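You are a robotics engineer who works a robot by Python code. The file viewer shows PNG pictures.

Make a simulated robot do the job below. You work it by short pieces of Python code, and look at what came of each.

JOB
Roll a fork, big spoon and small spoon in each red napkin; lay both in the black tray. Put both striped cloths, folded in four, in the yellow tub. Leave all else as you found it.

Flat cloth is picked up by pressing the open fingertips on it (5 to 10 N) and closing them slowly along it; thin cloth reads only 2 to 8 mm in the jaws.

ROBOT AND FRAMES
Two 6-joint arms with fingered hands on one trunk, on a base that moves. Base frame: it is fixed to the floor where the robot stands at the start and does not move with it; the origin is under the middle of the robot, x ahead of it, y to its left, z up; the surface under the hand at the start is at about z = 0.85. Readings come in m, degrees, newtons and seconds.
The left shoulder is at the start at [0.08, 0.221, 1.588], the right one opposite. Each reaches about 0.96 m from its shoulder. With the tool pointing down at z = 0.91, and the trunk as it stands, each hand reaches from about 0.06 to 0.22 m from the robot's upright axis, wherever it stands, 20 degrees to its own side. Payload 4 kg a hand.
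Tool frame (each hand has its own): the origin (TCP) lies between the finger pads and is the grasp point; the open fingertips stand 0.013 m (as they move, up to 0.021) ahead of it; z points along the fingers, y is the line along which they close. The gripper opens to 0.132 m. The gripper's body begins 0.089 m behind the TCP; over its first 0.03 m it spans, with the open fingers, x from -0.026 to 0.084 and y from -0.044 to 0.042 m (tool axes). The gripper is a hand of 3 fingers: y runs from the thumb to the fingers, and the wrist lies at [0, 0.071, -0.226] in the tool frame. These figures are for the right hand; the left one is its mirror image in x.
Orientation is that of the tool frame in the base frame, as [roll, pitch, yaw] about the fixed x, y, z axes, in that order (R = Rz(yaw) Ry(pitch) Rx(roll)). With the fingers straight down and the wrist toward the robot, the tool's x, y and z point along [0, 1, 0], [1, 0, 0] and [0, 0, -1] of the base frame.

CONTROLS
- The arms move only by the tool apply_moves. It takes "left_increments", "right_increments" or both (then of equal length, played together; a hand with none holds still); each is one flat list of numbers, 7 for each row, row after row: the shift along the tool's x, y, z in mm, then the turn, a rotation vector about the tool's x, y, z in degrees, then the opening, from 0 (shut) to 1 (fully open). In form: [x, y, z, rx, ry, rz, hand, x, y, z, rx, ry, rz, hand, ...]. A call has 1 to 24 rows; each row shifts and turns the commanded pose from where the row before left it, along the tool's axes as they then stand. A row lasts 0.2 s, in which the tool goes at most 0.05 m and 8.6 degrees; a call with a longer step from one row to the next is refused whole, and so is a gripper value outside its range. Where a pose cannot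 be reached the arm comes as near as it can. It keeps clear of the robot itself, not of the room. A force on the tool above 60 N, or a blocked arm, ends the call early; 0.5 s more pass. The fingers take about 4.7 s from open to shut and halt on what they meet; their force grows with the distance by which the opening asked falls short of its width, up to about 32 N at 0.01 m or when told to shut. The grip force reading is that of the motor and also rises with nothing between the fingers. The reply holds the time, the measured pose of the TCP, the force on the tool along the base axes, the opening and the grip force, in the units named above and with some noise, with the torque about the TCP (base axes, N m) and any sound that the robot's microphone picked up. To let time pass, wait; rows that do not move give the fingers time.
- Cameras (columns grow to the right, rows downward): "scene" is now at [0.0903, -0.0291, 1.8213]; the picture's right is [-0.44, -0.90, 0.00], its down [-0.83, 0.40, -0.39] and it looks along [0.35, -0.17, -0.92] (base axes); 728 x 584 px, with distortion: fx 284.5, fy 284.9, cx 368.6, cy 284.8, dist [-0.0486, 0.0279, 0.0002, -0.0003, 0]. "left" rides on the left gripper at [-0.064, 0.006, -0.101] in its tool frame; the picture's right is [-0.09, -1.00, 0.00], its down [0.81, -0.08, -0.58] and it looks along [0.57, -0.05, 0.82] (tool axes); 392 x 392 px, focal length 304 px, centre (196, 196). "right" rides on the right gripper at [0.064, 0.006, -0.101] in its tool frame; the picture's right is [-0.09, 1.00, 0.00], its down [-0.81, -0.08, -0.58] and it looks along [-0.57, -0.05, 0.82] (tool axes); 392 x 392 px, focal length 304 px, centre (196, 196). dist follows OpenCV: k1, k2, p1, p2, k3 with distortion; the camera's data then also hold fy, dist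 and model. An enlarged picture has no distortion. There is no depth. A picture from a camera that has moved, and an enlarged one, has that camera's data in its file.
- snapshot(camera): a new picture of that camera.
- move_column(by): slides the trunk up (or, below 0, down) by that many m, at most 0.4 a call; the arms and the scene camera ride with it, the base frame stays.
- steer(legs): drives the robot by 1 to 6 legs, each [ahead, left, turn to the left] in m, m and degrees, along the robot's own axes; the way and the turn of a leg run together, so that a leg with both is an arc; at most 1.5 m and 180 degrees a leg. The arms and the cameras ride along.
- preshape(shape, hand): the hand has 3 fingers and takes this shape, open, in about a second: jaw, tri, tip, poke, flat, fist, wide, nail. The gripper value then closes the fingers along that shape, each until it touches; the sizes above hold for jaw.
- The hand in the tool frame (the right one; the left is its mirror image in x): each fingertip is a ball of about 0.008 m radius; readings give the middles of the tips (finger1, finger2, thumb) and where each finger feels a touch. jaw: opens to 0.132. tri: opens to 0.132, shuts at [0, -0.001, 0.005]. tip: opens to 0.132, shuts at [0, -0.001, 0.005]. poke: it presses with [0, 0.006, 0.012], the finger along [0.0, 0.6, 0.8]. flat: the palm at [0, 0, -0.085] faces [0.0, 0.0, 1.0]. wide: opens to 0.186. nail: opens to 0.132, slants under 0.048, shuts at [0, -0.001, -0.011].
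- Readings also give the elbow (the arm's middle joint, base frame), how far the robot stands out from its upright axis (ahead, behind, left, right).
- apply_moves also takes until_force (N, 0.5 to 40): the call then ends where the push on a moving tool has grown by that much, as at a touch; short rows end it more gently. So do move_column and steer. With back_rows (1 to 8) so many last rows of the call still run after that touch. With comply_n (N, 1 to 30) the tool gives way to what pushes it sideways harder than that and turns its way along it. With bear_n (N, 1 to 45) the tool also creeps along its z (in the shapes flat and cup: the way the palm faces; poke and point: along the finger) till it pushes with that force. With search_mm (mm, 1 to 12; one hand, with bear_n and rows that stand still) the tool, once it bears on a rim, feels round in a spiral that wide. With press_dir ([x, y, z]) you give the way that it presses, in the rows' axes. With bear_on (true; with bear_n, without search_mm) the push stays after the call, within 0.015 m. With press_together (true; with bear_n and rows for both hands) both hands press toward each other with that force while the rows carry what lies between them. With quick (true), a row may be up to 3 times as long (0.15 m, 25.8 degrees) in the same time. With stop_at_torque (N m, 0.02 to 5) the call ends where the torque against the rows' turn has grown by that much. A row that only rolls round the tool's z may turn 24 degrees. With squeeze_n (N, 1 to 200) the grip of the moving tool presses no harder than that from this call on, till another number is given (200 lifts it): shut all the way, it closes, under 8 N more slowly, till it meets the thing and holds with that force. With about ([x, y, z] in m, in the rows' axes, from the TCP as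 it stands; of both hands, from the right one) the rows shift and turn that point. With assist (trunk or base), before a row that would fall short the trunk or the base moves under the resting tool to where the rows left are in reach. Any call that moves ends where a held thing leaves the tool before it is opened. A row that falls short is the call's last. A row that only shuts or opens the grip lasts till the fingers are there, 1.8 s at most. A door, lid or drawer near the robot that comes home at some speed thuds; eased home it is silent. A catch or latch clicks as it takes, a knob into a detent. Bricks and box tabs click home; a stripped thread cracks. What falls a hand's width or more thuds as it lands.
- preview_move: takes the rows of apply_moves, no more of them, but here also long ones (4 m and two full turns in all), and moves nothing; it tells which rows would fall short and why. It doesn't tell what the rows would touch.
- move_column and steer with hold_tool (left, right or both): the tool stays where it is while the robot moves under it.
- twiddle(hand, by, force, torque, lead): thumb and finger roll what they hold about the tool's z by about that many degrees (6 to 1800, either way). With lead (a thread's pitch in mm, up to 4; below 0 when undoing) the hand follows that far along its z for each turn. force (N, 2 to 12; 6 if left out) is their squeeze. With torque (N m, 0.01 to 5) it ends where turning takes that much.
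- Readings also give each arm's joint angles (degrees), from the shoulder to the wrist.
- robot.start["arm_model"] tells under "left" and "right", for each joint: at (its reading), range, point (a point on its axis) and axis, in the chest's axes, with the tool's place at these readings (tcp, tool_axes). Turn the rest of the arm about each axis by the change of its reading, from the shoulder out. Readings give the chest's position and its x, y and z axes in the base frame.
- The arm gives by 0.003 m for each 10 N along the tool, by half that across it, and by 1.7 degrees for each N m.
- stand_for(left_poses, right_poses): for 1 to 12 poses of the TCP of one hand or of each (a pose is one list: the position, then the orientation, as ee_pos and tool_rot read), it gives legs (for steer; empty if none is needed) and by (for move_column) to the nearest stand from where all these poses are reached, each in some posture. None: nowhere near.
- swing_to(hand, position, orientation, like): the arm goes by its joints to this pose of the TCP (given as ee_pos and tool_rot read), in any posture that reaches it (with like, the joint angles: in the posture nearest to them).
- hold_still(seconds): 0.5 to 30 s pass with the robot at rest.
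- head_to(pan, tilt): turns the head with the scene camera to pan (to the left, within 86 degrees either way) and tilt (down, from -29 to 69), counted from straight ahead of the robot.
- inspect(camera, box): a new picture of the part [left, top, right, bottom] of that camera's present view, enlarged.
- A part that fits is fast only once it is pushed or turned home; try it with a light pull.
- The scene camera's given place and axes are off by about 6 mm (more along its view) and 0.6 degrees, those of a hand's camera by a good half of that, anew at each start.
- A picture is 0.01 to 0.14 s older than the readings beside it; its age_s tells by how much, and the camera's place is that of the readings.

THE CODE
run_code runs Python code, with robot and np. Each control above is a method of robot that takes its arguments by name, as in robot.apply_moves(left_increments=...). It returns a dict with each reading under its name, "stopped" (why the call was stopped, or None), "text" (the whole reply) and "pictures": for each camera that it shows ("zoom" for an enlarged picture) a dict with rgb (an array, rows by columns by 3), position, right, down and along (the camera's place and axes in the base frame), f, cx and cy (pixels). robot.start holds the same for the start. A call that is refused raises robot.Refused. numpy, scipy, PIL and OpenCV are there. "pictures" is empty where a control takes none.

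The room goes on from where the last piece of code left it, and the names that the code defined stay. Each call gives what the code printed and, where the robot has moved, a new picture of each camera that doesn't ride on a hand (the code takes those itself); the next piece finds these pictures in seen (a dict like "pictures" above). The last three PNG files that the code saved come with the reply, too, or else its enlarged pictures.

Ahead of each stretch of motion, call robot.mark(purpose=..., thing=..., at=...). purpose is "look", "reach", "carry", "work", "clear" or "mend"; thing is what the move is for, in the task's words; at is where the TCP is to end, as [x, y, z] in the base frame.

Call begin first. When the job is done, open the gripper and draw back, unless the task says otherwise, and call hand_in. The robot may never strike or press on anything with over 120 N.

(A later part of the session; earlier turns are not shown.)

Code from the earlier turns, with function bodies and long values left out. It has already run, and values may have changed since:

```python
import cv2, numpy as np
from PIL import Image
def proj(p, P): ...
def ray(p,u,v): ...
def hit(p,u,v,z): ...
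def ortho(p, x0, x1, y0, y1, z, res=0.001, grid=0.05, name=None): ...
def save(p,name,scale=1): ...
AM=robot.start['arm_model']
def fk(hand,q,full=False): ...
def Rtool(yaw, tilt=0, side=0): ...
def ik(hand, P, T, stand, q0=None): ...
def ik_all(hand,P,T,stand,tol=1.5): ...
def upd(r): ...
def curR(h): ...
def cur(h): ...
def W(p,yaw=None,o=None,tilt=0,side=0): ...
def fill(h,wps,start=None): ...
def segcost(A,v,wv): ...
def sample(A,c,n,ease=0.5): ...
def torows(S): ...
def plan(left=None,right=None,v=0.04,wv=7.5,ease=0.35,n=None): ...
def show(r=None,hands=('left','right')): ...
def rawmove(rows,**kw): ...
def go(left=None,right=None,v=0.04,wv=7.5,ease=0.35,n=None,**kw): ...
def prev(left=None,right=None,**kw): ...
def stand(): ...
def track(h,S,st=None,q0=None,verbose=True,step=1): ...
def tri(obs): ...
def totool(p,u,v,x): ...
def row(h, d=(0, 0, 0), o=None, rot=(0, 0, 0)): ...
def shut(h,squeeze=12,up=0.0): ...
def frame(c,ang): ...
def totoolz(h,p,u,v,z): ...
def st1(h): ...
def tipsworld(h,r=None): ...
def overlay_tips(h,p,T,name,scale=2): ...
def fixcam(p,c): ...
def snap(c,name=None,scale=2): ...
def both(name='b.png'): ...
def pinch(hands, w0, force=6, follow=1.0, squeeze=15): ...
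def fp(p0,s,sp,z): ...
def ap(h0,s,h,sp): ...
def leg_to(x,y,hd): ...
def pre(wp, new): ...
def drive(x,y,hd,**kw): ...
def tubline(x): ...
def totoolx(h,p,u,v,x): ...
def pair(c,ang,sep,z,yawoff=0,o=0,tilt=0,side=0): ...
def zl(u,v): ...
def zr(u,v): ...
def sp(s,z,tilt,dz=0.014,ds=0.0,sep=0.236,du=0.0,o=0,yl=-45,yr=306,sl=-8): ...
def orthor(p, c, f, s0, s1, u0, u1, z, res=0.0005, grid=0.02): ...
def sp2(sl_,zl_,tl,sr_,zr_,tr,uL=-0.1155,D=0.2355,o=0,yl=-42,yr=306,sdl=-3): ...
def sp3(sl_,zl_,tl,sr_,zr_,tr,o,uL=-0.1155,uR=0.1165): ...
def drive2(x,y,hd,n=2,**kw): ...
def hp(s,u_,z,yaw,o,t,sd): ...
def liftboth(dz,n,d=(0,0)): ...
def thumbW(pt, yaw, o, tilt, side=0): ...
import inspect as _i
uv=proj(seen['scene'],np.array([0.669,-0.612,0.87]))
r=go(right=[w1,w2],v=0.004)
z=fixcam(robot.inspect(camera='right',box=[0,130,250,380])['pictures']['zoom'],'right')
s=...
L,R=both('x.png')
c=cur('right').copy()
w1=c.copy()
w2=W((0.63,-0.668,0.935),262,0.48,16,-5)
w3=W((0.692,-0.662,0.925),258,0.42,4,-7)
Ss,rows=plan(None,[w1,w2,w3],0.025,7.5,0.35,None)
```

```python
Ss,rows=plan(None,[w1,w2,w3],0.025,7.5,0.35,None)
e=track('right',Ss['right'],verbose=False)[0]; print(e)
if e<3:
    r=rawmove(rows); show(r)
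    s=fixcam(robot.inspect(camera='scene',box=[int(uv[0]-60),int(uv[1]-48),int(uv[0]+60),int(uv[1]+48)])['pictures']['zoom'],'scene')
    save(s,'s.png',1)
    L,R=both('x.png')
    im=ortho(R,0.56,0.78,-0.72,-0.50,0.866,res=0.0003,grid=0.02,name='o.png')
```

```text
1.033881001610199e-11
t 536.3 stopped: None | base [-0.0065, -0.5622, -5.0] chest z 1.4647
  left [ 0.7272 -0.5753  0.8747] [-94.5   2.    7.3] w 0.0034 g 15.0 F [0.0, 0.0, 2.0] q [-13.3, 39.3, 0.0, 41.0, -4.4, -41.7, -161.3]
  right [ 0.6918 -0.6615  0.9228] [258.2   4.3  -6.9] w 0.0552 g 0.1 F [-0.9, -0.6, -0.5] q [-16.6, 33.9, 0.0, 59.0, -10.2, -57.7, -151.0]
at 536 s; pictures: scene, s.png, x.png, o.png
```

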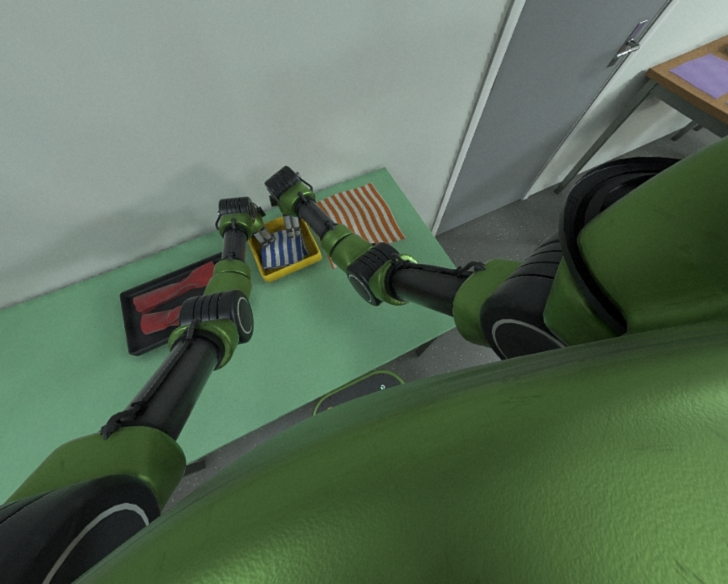

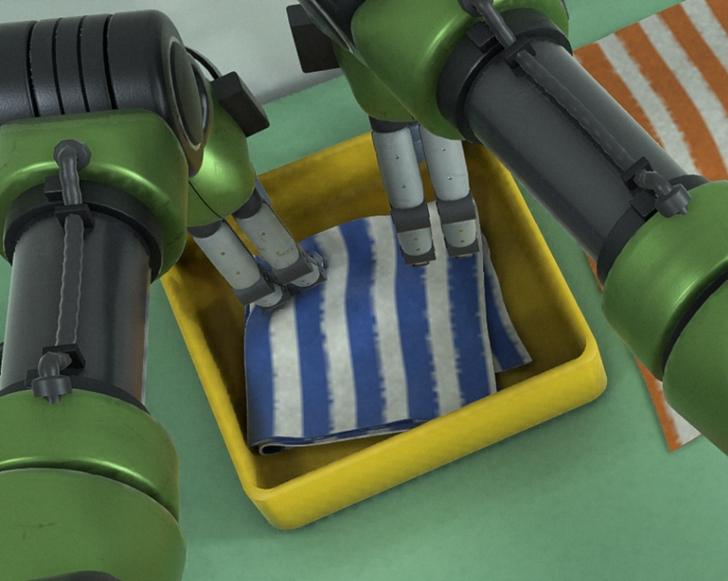

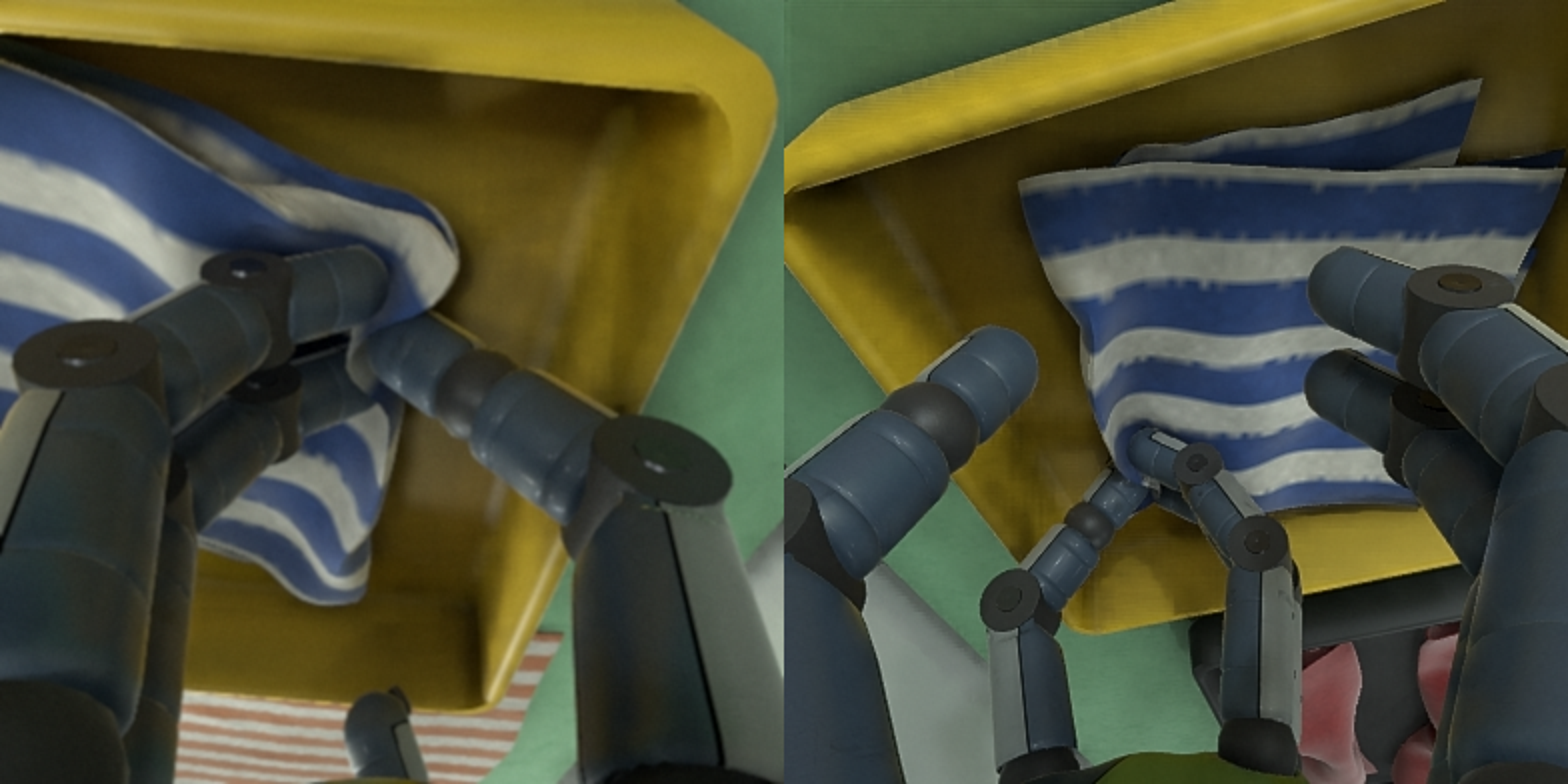

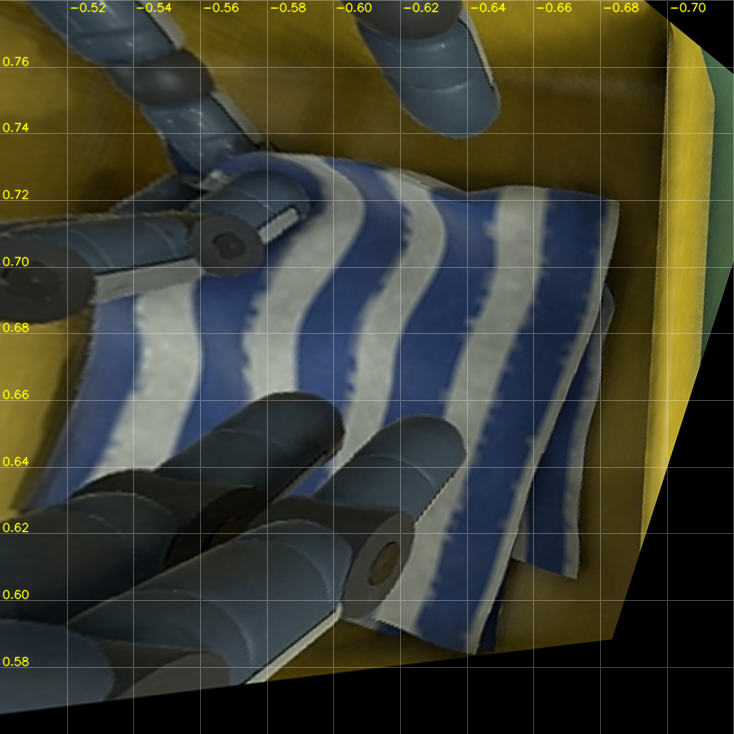

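```python
o=0.021/0.132
w1=W((0.708,-0.657,0.903),261,o+0.03,4,-7)
w2=W((0.7135,-0.6555,0.886),262,o,4,-7)
robot.mark(purpose='mend',thing='blue striped cloth: pinch the fold',at=[0.7135,-0.6555,0.872])
Ss,rows=plan(None,[w1,w2],0.008,7.5,0.35,None)
e=track('right',Ss['right'],verbose=False)[0]; print(e,len(rows['right']))
if e<3:
    r=rawmove(rows,until_force=4); show(r); st1('right')
    s=fixcam(robot.inspect(camera='scene',box=[int(uv[0]-60),int(uv[1]-48),int(uv[0]+60),int(uv[1]+48)])['pictures']['zoom'],'scene')
    save(s,'s.png',1)
    L,R=both('x.png')
```

```text
1.8132907965094912e-11 6
t 538.6 stopped: None | base [-0.0065, -0.5622, -5.0] chest z 1.4647
  left [ 0.7273 -0.5752  0.8747] [-94.5   2.    7.3] w 0.0034 g 14.8 F [0.0, 0.5, 1.9] q [-13.3, 39.2, 0.0, 41.0, -4.4, -41.7, -161.3]
  right [ 0.7137 -0.6564  0.8857] [261.6   3.9  -6.8] w 0.0211 g 0.0 F [-0.6, -1.0, -0.3] q [-16.4, 40.5, 0.0, 41.0, -9.4, -45.6, -153.1]
[0.7137, -0.6564, 0.8857] w 0.0211 g 0.0 F [-0.6, -1.0, -0.3] touch None tips [[0.0114, 0.0186, 0.0046], [-0.0124, 0.0177, 0.0053], [0.0009, -0.02, 0.0036]]
at 539 s; pictures: scene, s.png, x.png
```

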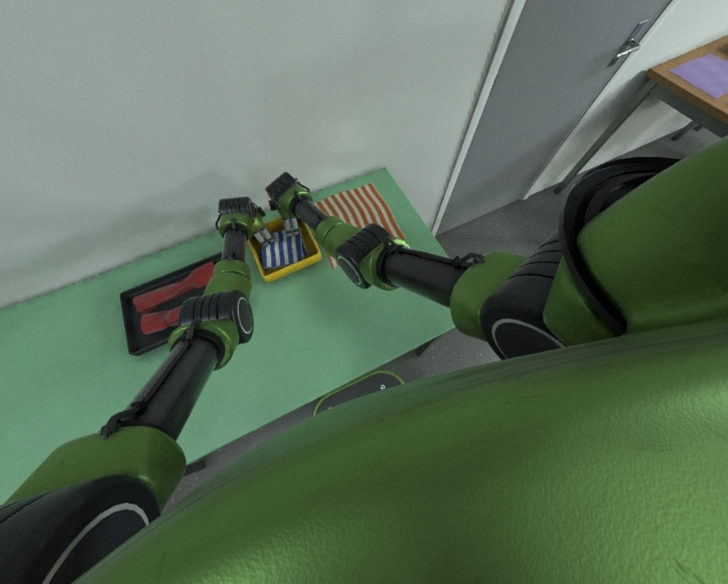

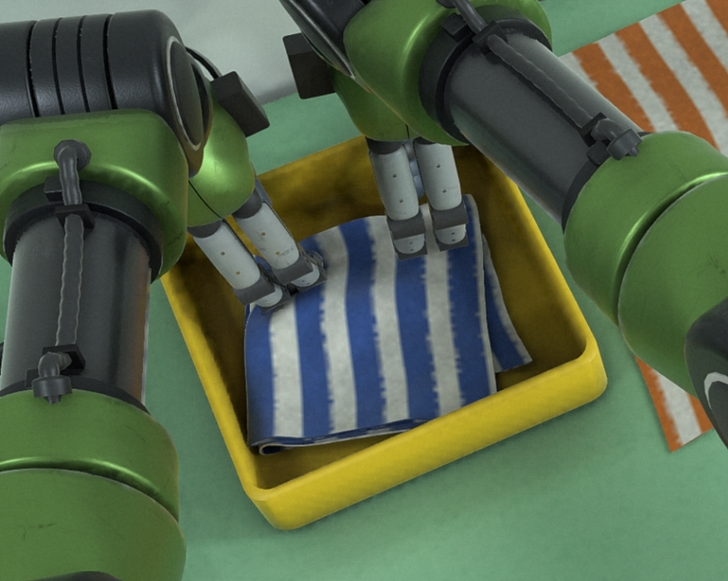

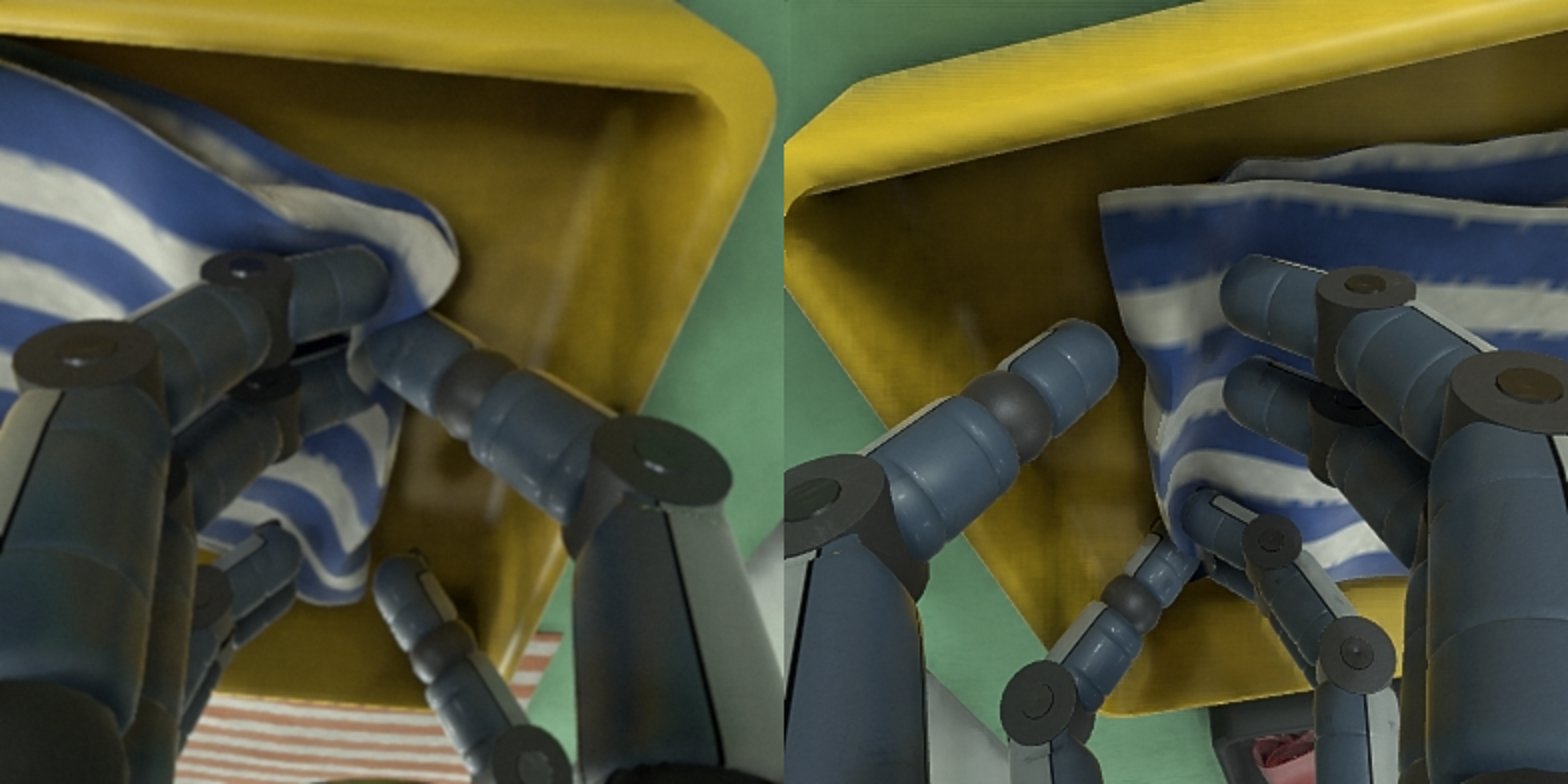

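```python
r=go(right=[W((0.7130,-0.656,0.8725),262,o,4,-7)],v=0.005,until_force=4); show(r)
r=pinch(['right'],0.021,force=5,follow=0.6)
show(r)
L,R=both('x.png')
s=fixcam(robot.inspect(camera='scene',box=[int(uv[0]-60),int(uv[1]-48),int(uv[0]+60),int(uv[1]+48)])['pictures']['zoom'],'scene')
save(s,'s.png',1)
```

```text
t 539.8 stopped: None | base [-0.0065, -0.5622, -5.0] chest z 1.4648
  left [ 0.7268 -0.5752  0.875 ] [-94.5   2.    7.3] w 0.0034 g 14.8 F [0.3, 0.2, 0.8] q [-13.3, 39.3, 0.0, 40.9, -4.4, -41.6, -161.3]
  right [ 0.713  -0.6559  0.8734] [262.1   4.1  -7. ] w 0.0214 g 0.0 F [-2.2, -0.9, 2.2] q [-16.3, 42.1, 0.0, 35.9, -9.1, -42.2, -153.2]
[0.7077, -0.6541, 0.8713] w 0.0096 g 14.6 F [1.0, 0.3, 5.4] touch None tips [[0.0126, 0.0079, 0.0031], [-0.0119, 0.009, 0.0029], [0.0002, -0.0068, 0.001]]
t 542.2 stopped: None | base [-0.0064, -0.5622, -5.0] chest z 1.4647
  left [ 0.7271 -0.5754  0.8748] [-94.5   2.    7.3] w 0.0034 g 15.0 F [0.1, -0.6, 1.4] q [-13.3, 39.3, 0.0, 40.8, -4.4, -41.6, -161.3]
  right [ 0.7077 -0.6541  0.8713] [262.1   4.2  -7. ] w 0.0096 g 14.6 F [1.0, 0.3, 5.4] q [-16.5, 40.7, 0.0, 38.2, -9.1, -43.2, -153.1]
at 542 s; pictures: scene, x.png, s.png
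```

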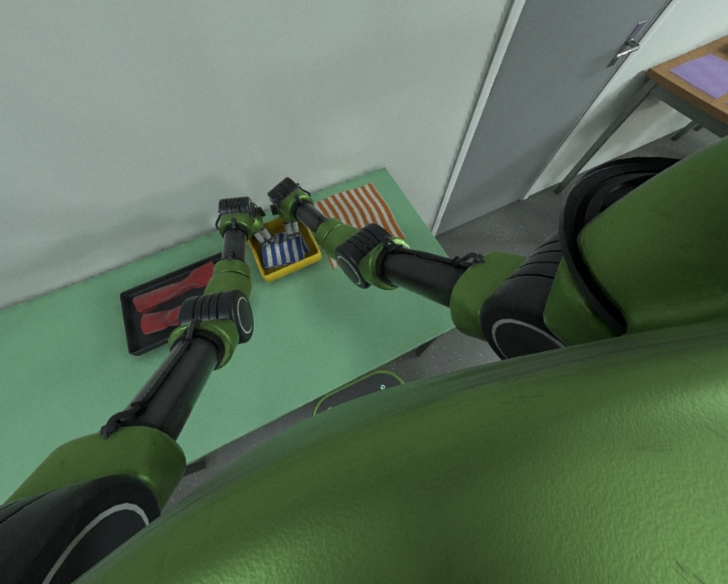

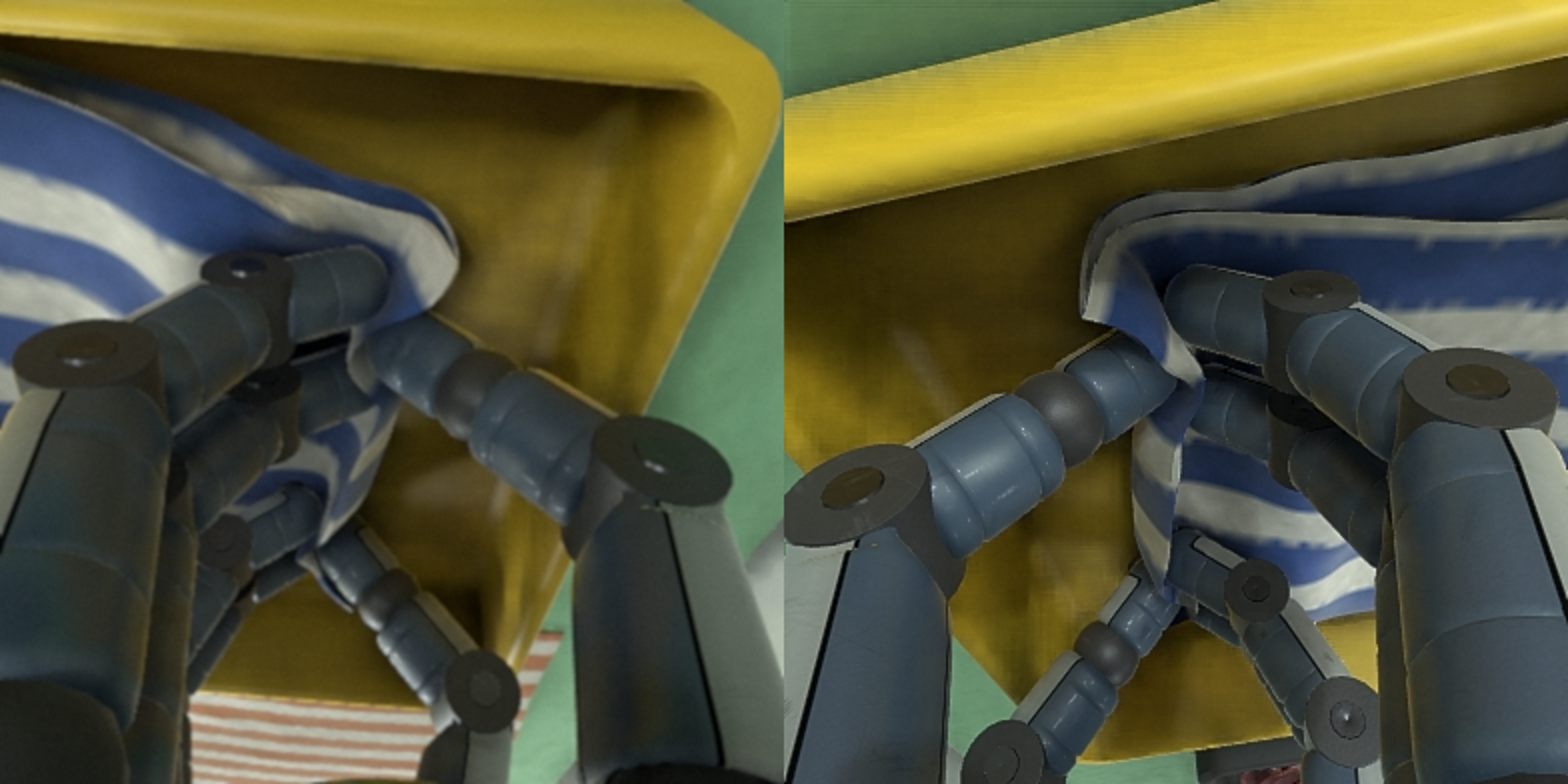

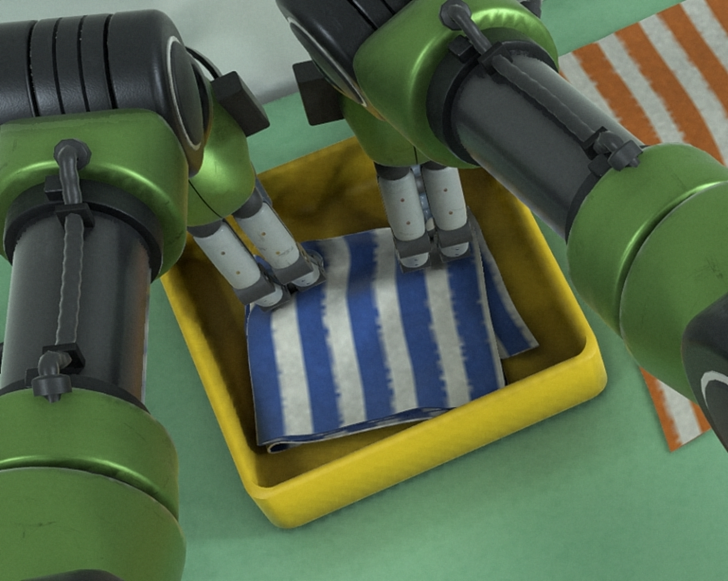

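```python
SEP=0.081
def tp(x,z,tilt=0,sep=None,dy=0.0,ang=-94.5):
    L_,R_=pair((x,tubline(x)+dy),ang,sep or SEP,z,0,0,tilt,7)
    R_[3]-=1.5
    return L_,R_
pts=[tp(0.705,0.905,2,ang=-101),tp(0.665,0.965,-2,ang=-97),tp(0.615,1.035,-8)]
Ss,rows=plan([p[0] for p in pts],[p[1] for p in pts],0.022,7.5,0.35,None)
es=[]
for h in Ss:
    e,Q=track(h,Ss[h],verbose=False); es.append(e); print(h,e,np.round(Q[-1]))
print(AM['left']['range'])
if max(es)<3:
    robot.mark(purpose='mend',thing='blue striped cloth: lift to hang straight',at=list(pts[-1][1][:3]))
    r=rawmove(rows); show(r)
    L,R=both('x.png')
    s=fixcam(robot.inspect(camera='scene',box=[int(uv[0]-70),int(uv[1]-66),int(uv[0]+70),int(uv[1]+46)])['pictures']['zoom'],'scene')
    save(s,'s.png',1)
```

```text
left 5.334772489033243e-12 [ -18.   17.    0.  102.   -9.  -71. -160.]
right 8.52078697967798e-12 [ -21.   18.    0.  100.  -11.  -71. -157.]
[[-107.0, 107.0], [-66.0, 124.0], [0.0, 0.0], [2.0, 147.0], [-164.0, 164.0], [-115.0, 115.0], [-172.0, 172.0]]
t 544.7 stopped: None | base [-0.0065, -0.5622, -5.0] chest z 1.4647
  left [ 0.6183 -0.5673  1.035 ] [-94.6  -8.2   6.9] w 0.0034 g 14.9 F [-0.1, -1.2, 0.2] q [-18.0, 15.9, 0.0, 103.3, -8.9, -71.2, -160.6]
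  right [ 0.6099 -0.6486  1.0324] [264.   -7.9  -7. ] w 0.0087 g 15.4 F [-0.5, 0.5, -0.2] q [-21.1, 16.9, 0.0, 101.5, -11.8, -71.2, -156.7]
at 546 s; pictures: scene, x.png, s.png
```

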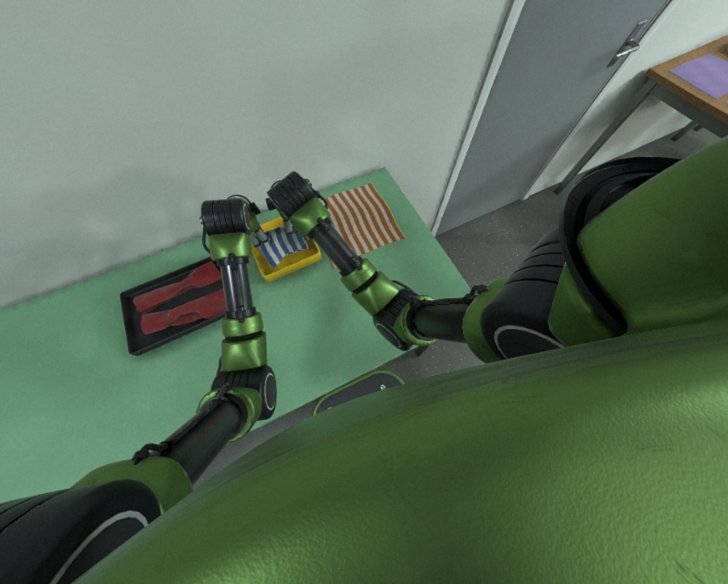

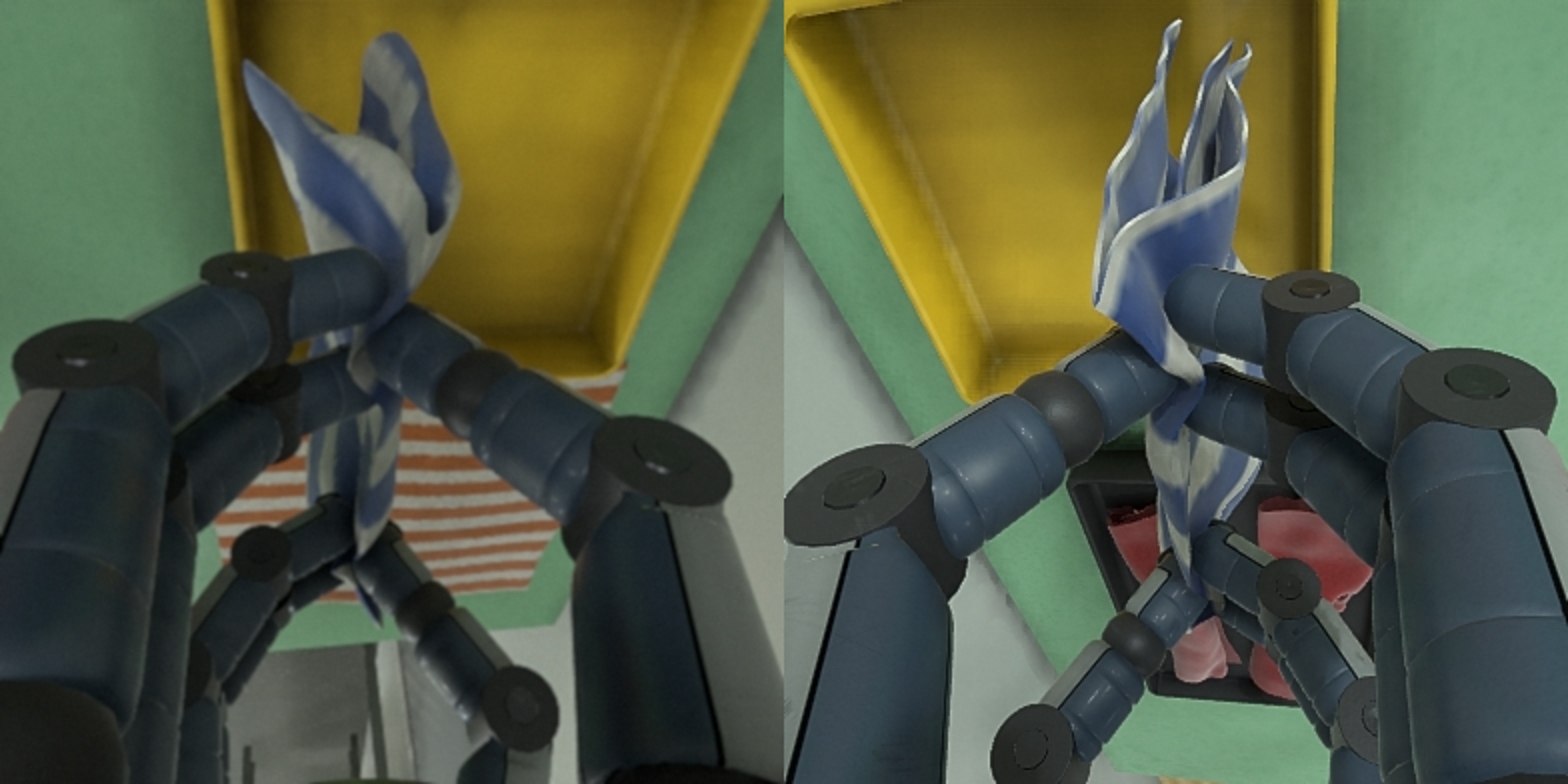

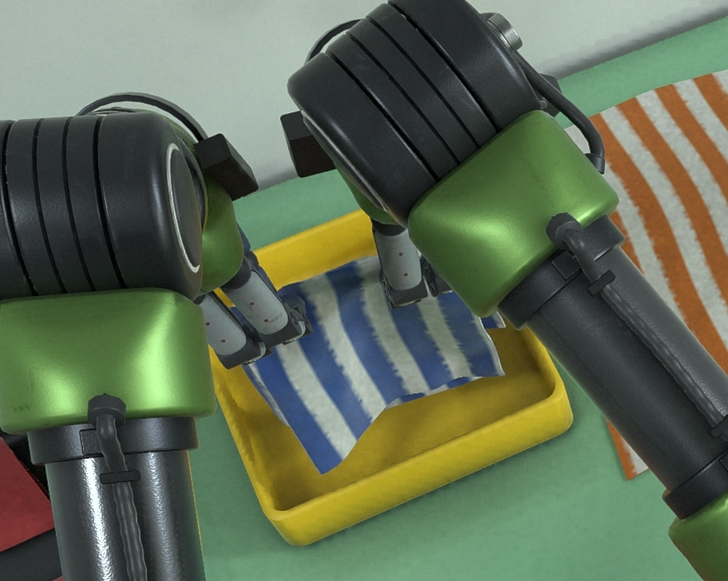

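```python
zr=fixcam(robot.inspect(camera='right',box=[110,0,290,180])['pictures']['zoom'],'right')
zl=fixcam(robot.inspect(camera='left',box=[90,0,270,180])['pictures']['zoom'],'left')
Image.fromarray(np.hstack([zl['rgb'],zr['rgb']])).resize((1568,784),Image.BICUBIC).save('z.png')
s2=fixcam(robot.inspect(camera='scene',box=[int(uv[0]-35),int(uv[1]-28),int(uv[0]+40),int(uv[1]+32)])['pictures']['zoom'],'scene')
save(s2,'s.png',1.5)
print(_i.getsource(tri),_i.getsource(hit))
```

```text
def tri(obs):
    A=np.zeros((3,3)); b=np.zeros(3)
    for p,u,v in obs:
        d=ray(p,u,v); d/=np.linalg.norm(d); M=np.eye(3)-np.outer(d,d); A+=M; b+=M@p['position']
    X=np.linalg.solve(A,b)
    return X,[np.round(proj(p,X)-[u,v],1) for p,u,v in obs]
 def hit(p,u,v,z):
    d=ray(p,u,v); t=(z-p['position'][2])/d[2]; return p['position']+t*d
at 547 s; pictures: z.png, s.png
```

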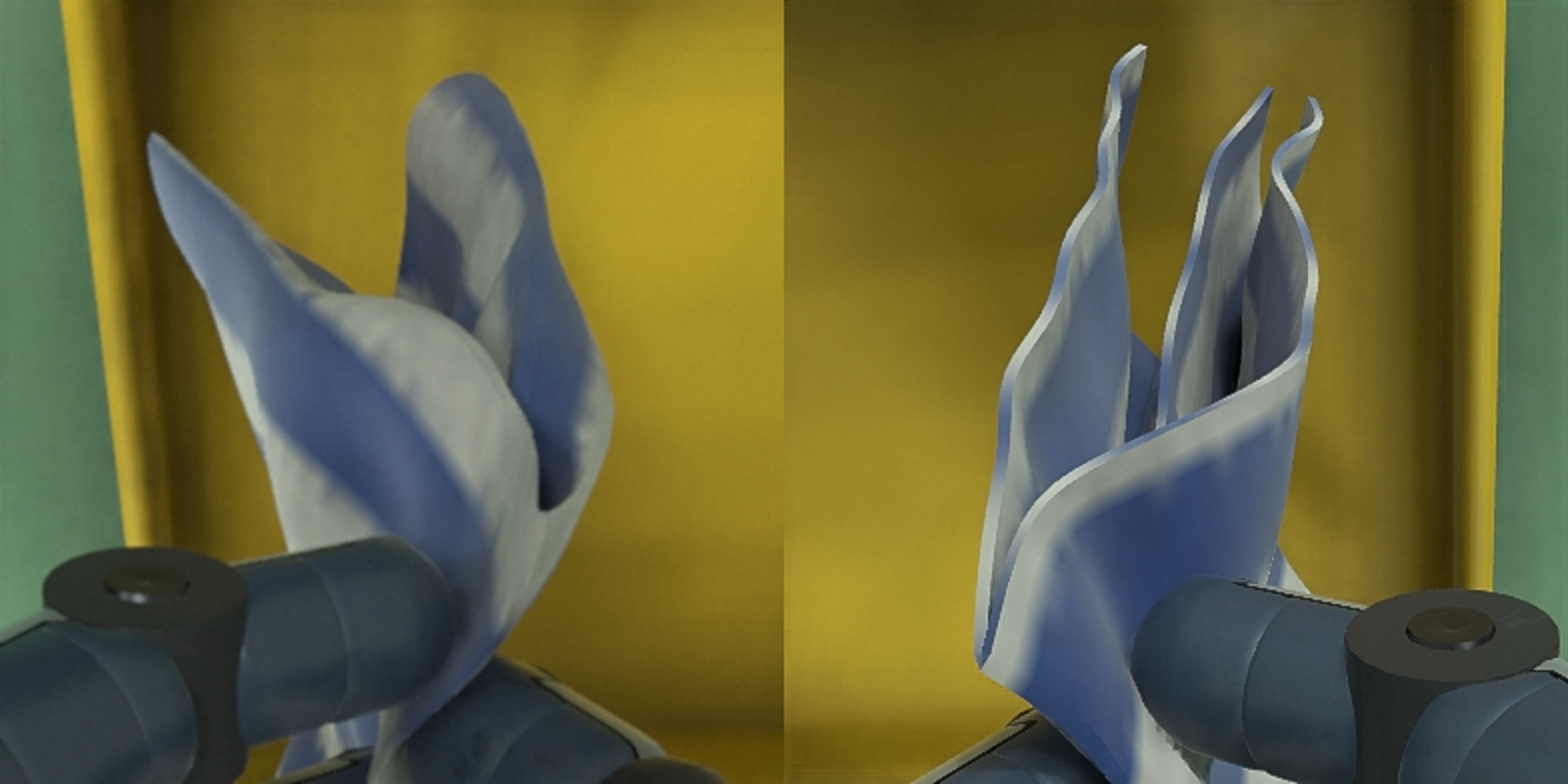

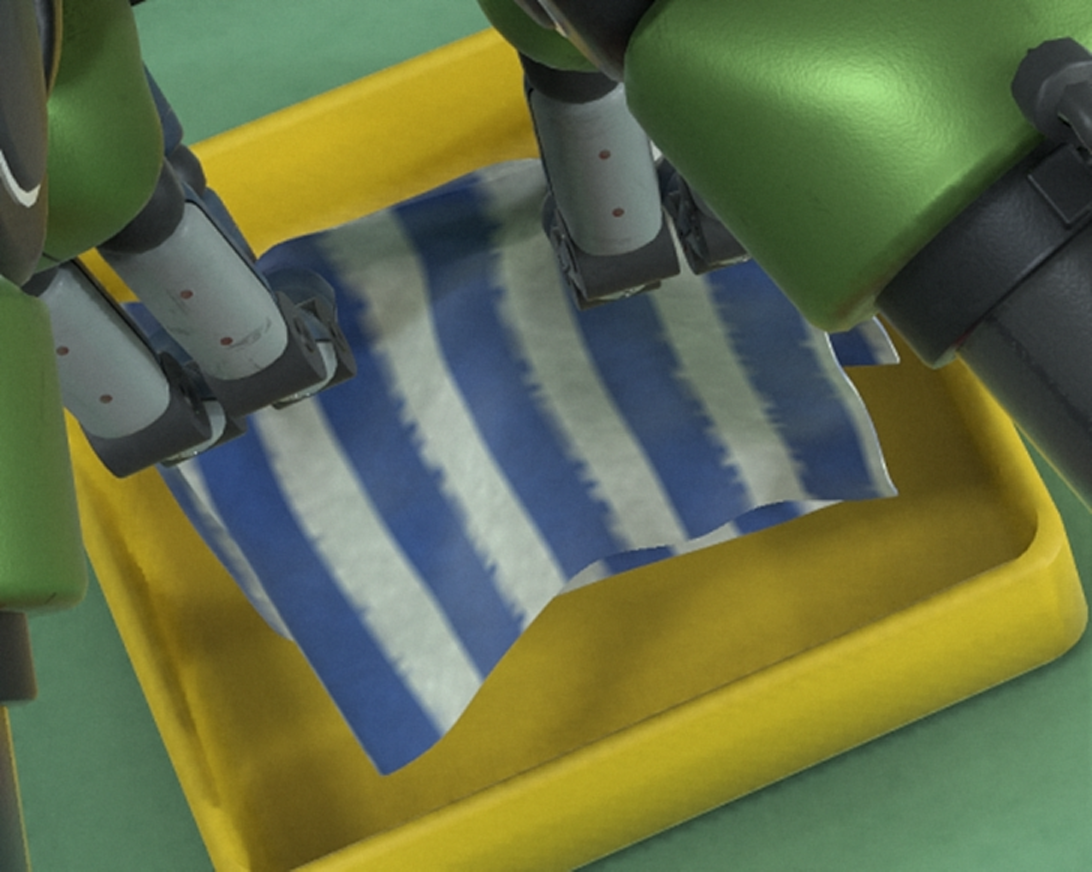

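```python
robot.mark(purpose='mend',thing='blue striped cloth: shake the layers straight',at=list(cur('right')[:3]))
seq=[(-0.025,0,0.02),(0.03,0,-0.03),(0.01,0,0.03),(-0.03,0,-0.03),(0.015,0,0.02),(0,0,-0.01),(0,0,0),(0,0,0),(0,0,0)]
r=rawmove({h:np.array([row(h,d) for d in seq]) for h in ('left','right')}); show(r)
def hangpics():
    zr=fixcam(robot.inspect(camera='right',box=[110,0,290,180])['pictures']['zoom'],'right')
    zl=fixcam(robot.inspect(camera='left',box=[90,0,270,180])['pictures']['zoom'],'left')
    Image.fromarray(np.hstack([zl['rgb'],zr['rgb']])).resize((1568,784),Image.BICUBIC).save('z.png')
    return zl,zr
zl,zr=hangpics()
s2=fixcam(robot.inspect(camera='scene',box=[int(uv[0]-35),int(uv[1]-28),int(uv[0]+40),int(uv[1]+32)])['pictures']['zoom'],'scene')
save(s2,'s.png',1)
```

```text
t 549.6 stopped: None | base [-0.0065, -0.5622, -5.0] chest z 1.4647
  left [ 0.6183 -0.5673  1.035 ] [-94.6  -8.1   6.9] w 0.0034 g 15.2 F [-0.2, -1.4, 0.4] q [-18.0, 15.9, 0.0, 103.4, -8.9, -71.3, -160.6]
  right [ 0.6095 -0.649   1.0326] [264.   -7.8  -7.1] w 0.0087 g 14.7 F [-0.4, 0.3, -0.6] q [-21.1, 16.8, 0.0, 101.7, -11.8, -71.4, -156.8]
at 551 s; pictures: scene, z.png, s.png
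```

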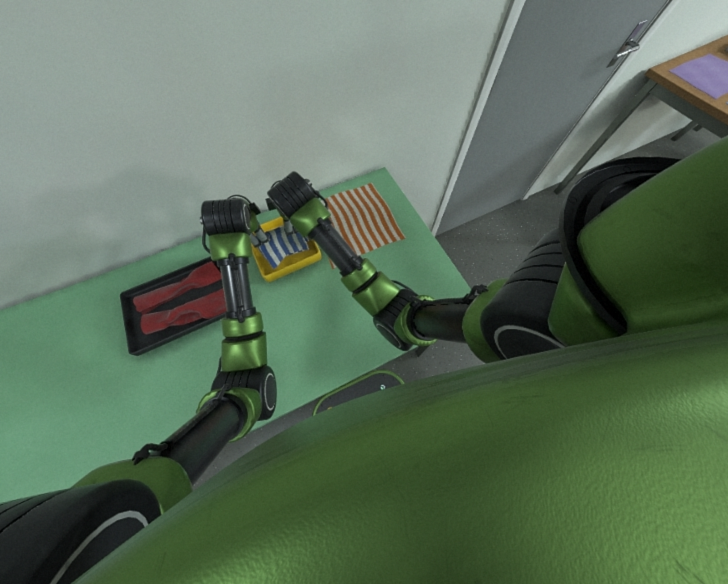

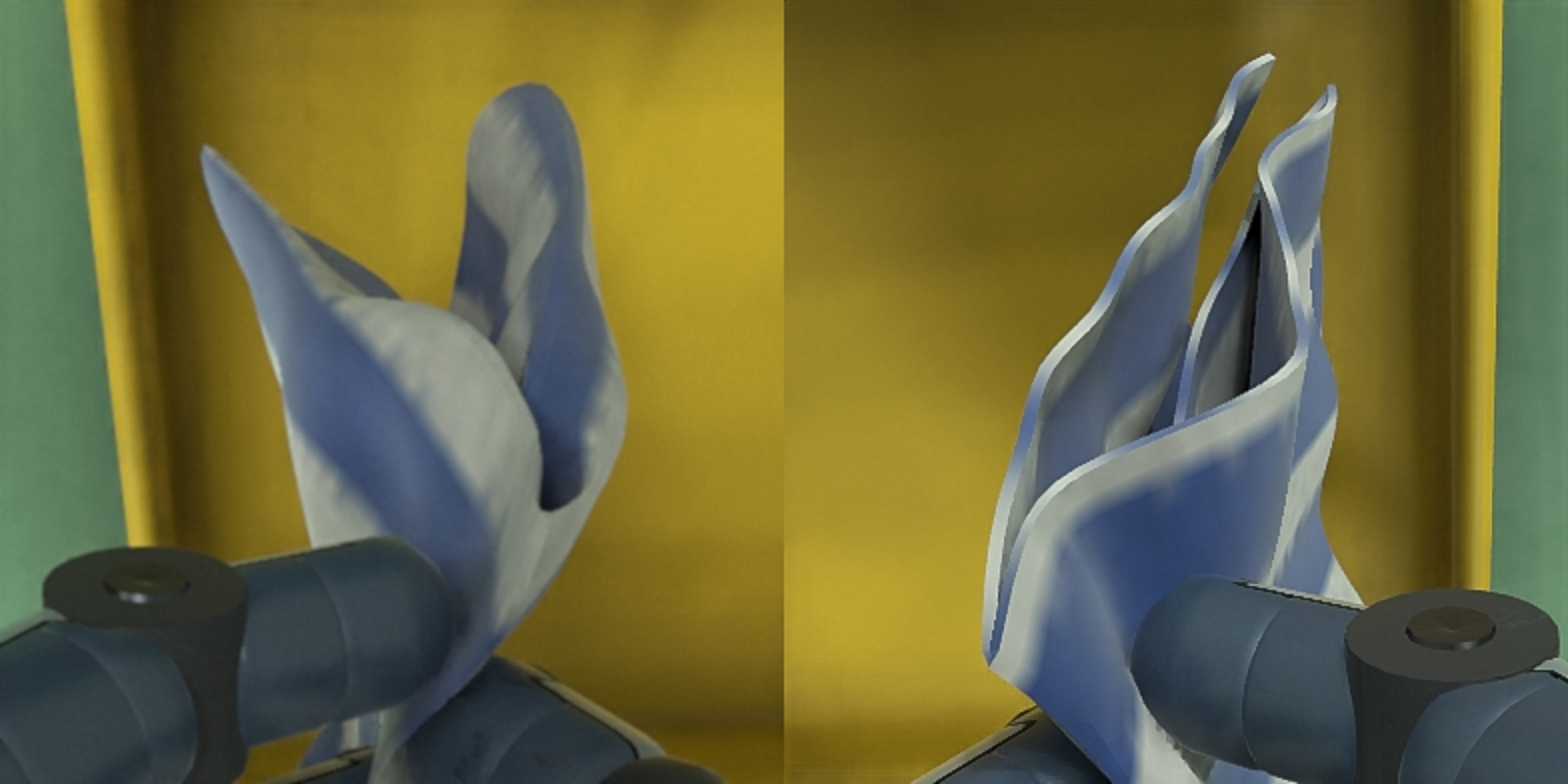

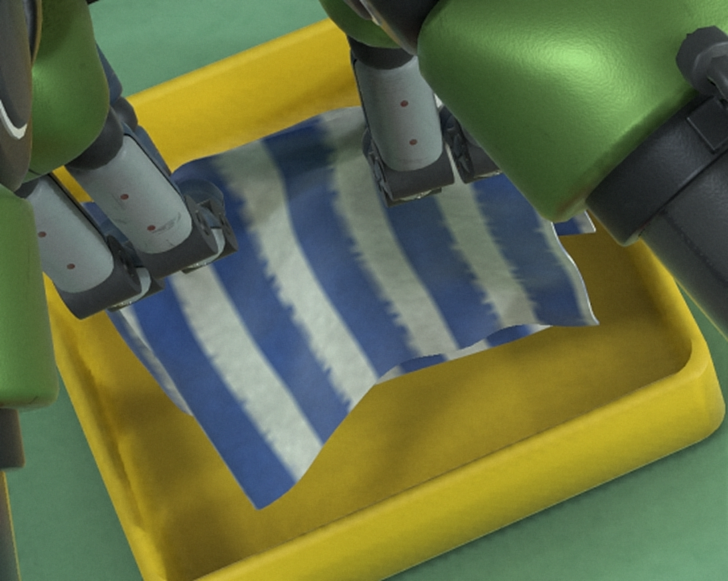

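```python
def zr_px(u,v): return ((u-784)/2,v/2)
print('A',tri([(zr,*zr_px(1272,55)),(s2,595,232)]))
print('1',tri([(zr,*zr_px(1334,87)),(s2,598,325)]))
print('crease top',tri([(zl,205/2,146/2),(s2,258,508)]))
print('crease bottom',tri([(zl,520/2,85/2),(s2,190,414)]))
for zz in (0.90,0.92,0.94): print(zz,hit(zr,*zr_px(1188,322),zz),hit(zl,520/2,85/2,zz))
print(zr['rgb'].shape, zr['position'])
```

```text
A (array([ 0.5979, -0.6876,  0.9372]), [array([ 1.9, -6.3]), array([-4.5, -0.4])])
1 (array([ 0.5921, -0.6754,  0.8969]), [array([  3.8, -11. ]), array([-9.2, -0.7])])
crease top (array([ 0.5939, -0.5521,  0.8847]), [array([-3.6, -6.8]), array([ 3.6, -5.4])])
crease bottom (array([ 0.6477, -0.5461,  0.8728]), [array([-4.2, -8.4]), array([ 4. , -7.4])])
0.9 [ 0.6213 -0.6424  0.9   ] [ 0.6445 -0.5427  0.9   ]
0.92 [ 0.6178 -0.6496  0.92  ] [ 0.641  -0.5382  0.92  ]
0.94 [ 0.6142 -0.6568  0.94  ] [ 0.6375 -0.5338  0.94  ]
(392, 392, 3) [ 0.5816 -0.7227  1.1236]
at 551 s; pictures: none, as the robot has not moved
```

```python
def slope(x,z,deg,sep,tilt=-8,o=0,sideL=7,sideR=None,dy=0.0):
    u_=np.array([np.cos(np.radians(-94.5)),np.sin(np.radians(-94.5))])
    pl=np.array([x,tubline(x)+dy])-u_*0.0405
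    pr=pl+u_*sep*np.cos(np.radians(deg))
    return W((*pl,z),-94.5,0,tilt,sideL), W((*pr,z-sep*np.sin(np.radians(deg))),264,o,tilt,-7-0.8*deg if sideR is None else sideR)
pts=[slope(0.615,1.07,18,0.081),slope(0.615,1.095,36,0.080)]
Ss,rows=plan([p[0] for p in pts],[p[1] for p in pts],0.015,5,0.35,None)
es=[]
for h in Ss:
    e,Q=track(h,Ss[h],verbose=False); es.append(e); print(h,e,np.round(Q[-1]))
if max(es)<3:
    robot.mark(purpose='mend',thing='blue striped cloth: let the slack run out',at=list(pts[-1][1][:3]))
    r=rawmove(rows); show(r)
    r=rawmove({'right':np.array([row('right',o=0.12),row('right',o=0.2),row('right',o=0.2)])}); show(r)
    L,R=both('x.png')
    s=fixcam(robot.inspect(camera='scene',box=[int(uv[0]-60),int(uv[1]-66),int(uv[0]+60),int(uv[1]+30)])['pictures']['zoom'],'scene')
    save(s,'s.png',1)
```

```text
left 7.671858204795028e-12 [ -18.   21.    0.  107.   -9.  -80. -162.]
right 1.1975488960355349e-11 [ -10.   13.    0.  101.   21.  -60. -159.]
t 552.6 stopped: None | base [-0.0065, -0.5621, -5.0] chest z 1.4647
  left [ 0.6183 -0.5674  1.0944] [-94.5  -7.8   7.3] w 0.0034 g 15.5 F [0.6, -1.2, -1.4] q [-17.7, 20.1, 0.0, 108.2, -8.1, -80.4, -161.9]
  right [ 0.613 -0.632  1.049] [264.1  -8.4 -35.8] w 0.0084 g 15.3 F [-1.3, -0.5, 1.2] q [-10.3, 12.7, 0.0, 103.0, 19.9, -60.1, -158.5]
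t 554.6 stopped: None | base [-0.0065, -0.5622, -5.0] chest z 1.4647
  left [ 0.6184 -0.5671  1.0947] [-94.5  -7.8   7.3] w 0.0034 g 15.2 F [0.2, 0.1, -0.4] q [-17.7, 20.1, 0.0, 108.2, -8.0, -80.5, -161.9]
  right [ 0.6135 -0.6319  1.0481] [264.1  -8.4 -35.8] w 0.0254 g 0.1 F [-1.4, -1.9, -0.2] q [-10.3, 12.7, 0.0, 102.8, 19.9, -59.9, -158.6]
at 555 s; pictures: scene, x.png, s.png
```

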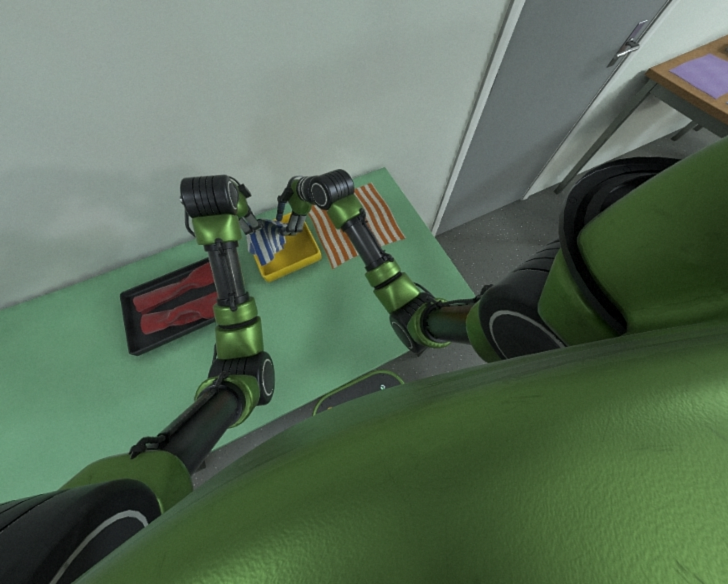

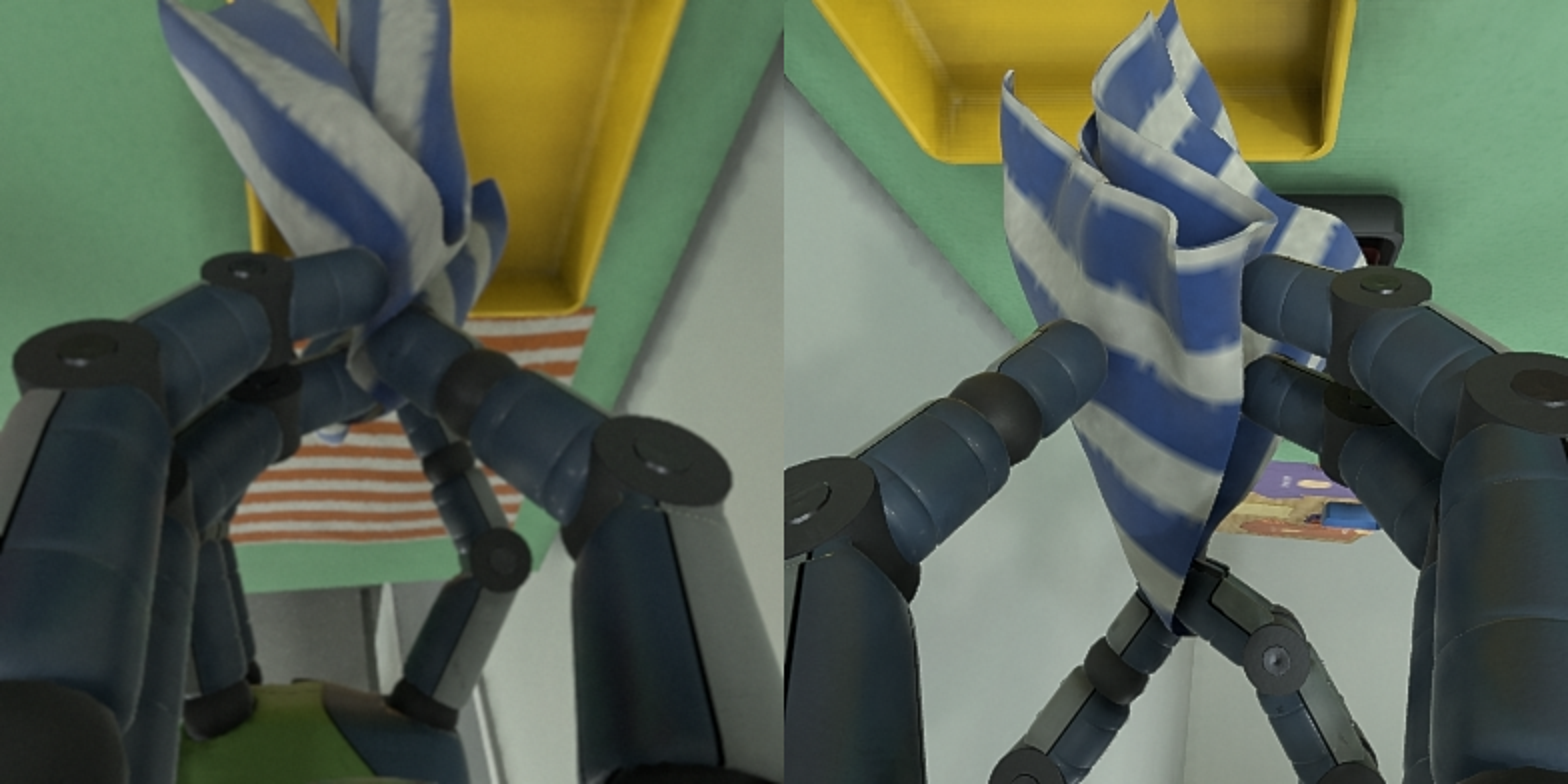

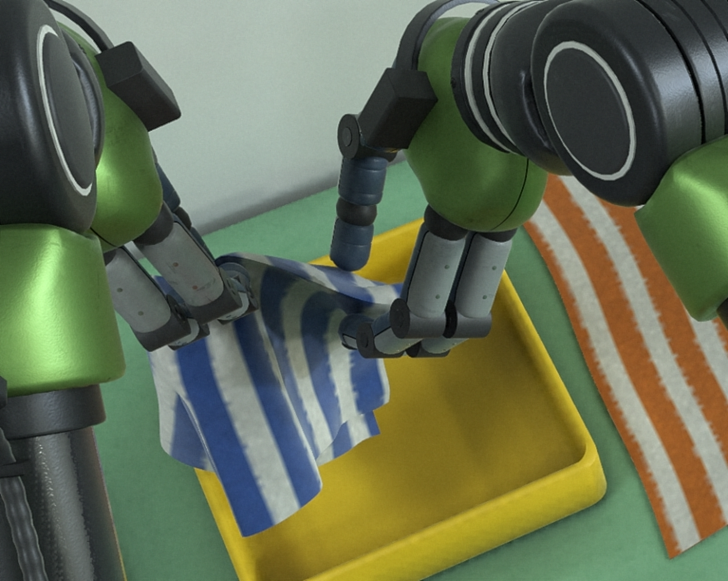

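```python
zr=fixcam(robot.inspect(camera='right',box=[90,0,290,200])['pictures']['zoom'],'right')
zl=fixcam(robot.inspect(camera='left',box=[70,0,270,200])['pictures']['zoom'],'left')
Image.fromarray(np.hstack([zl['rgb'],zr['rgb']])).resize((1568,784),Image.BICUBIC).save('z.png')
s2=fixcam(robot.inspect(camera='scene',box=[int(uv[0]-42),int(uv[1]-32),int(uv[0]+28),int(uv[1]+24)])['pictures']['zoom'],'scene')
save(s2,'s.png',1.5)
z3=fixcam(robot.inspect(camera='right',box=[130,30,230,130])['pictures']['zoom'],'right'); save(z3,'z3.png',2)
```

```text
at 555 s; pictures: z.png, s.png, z3.png
```

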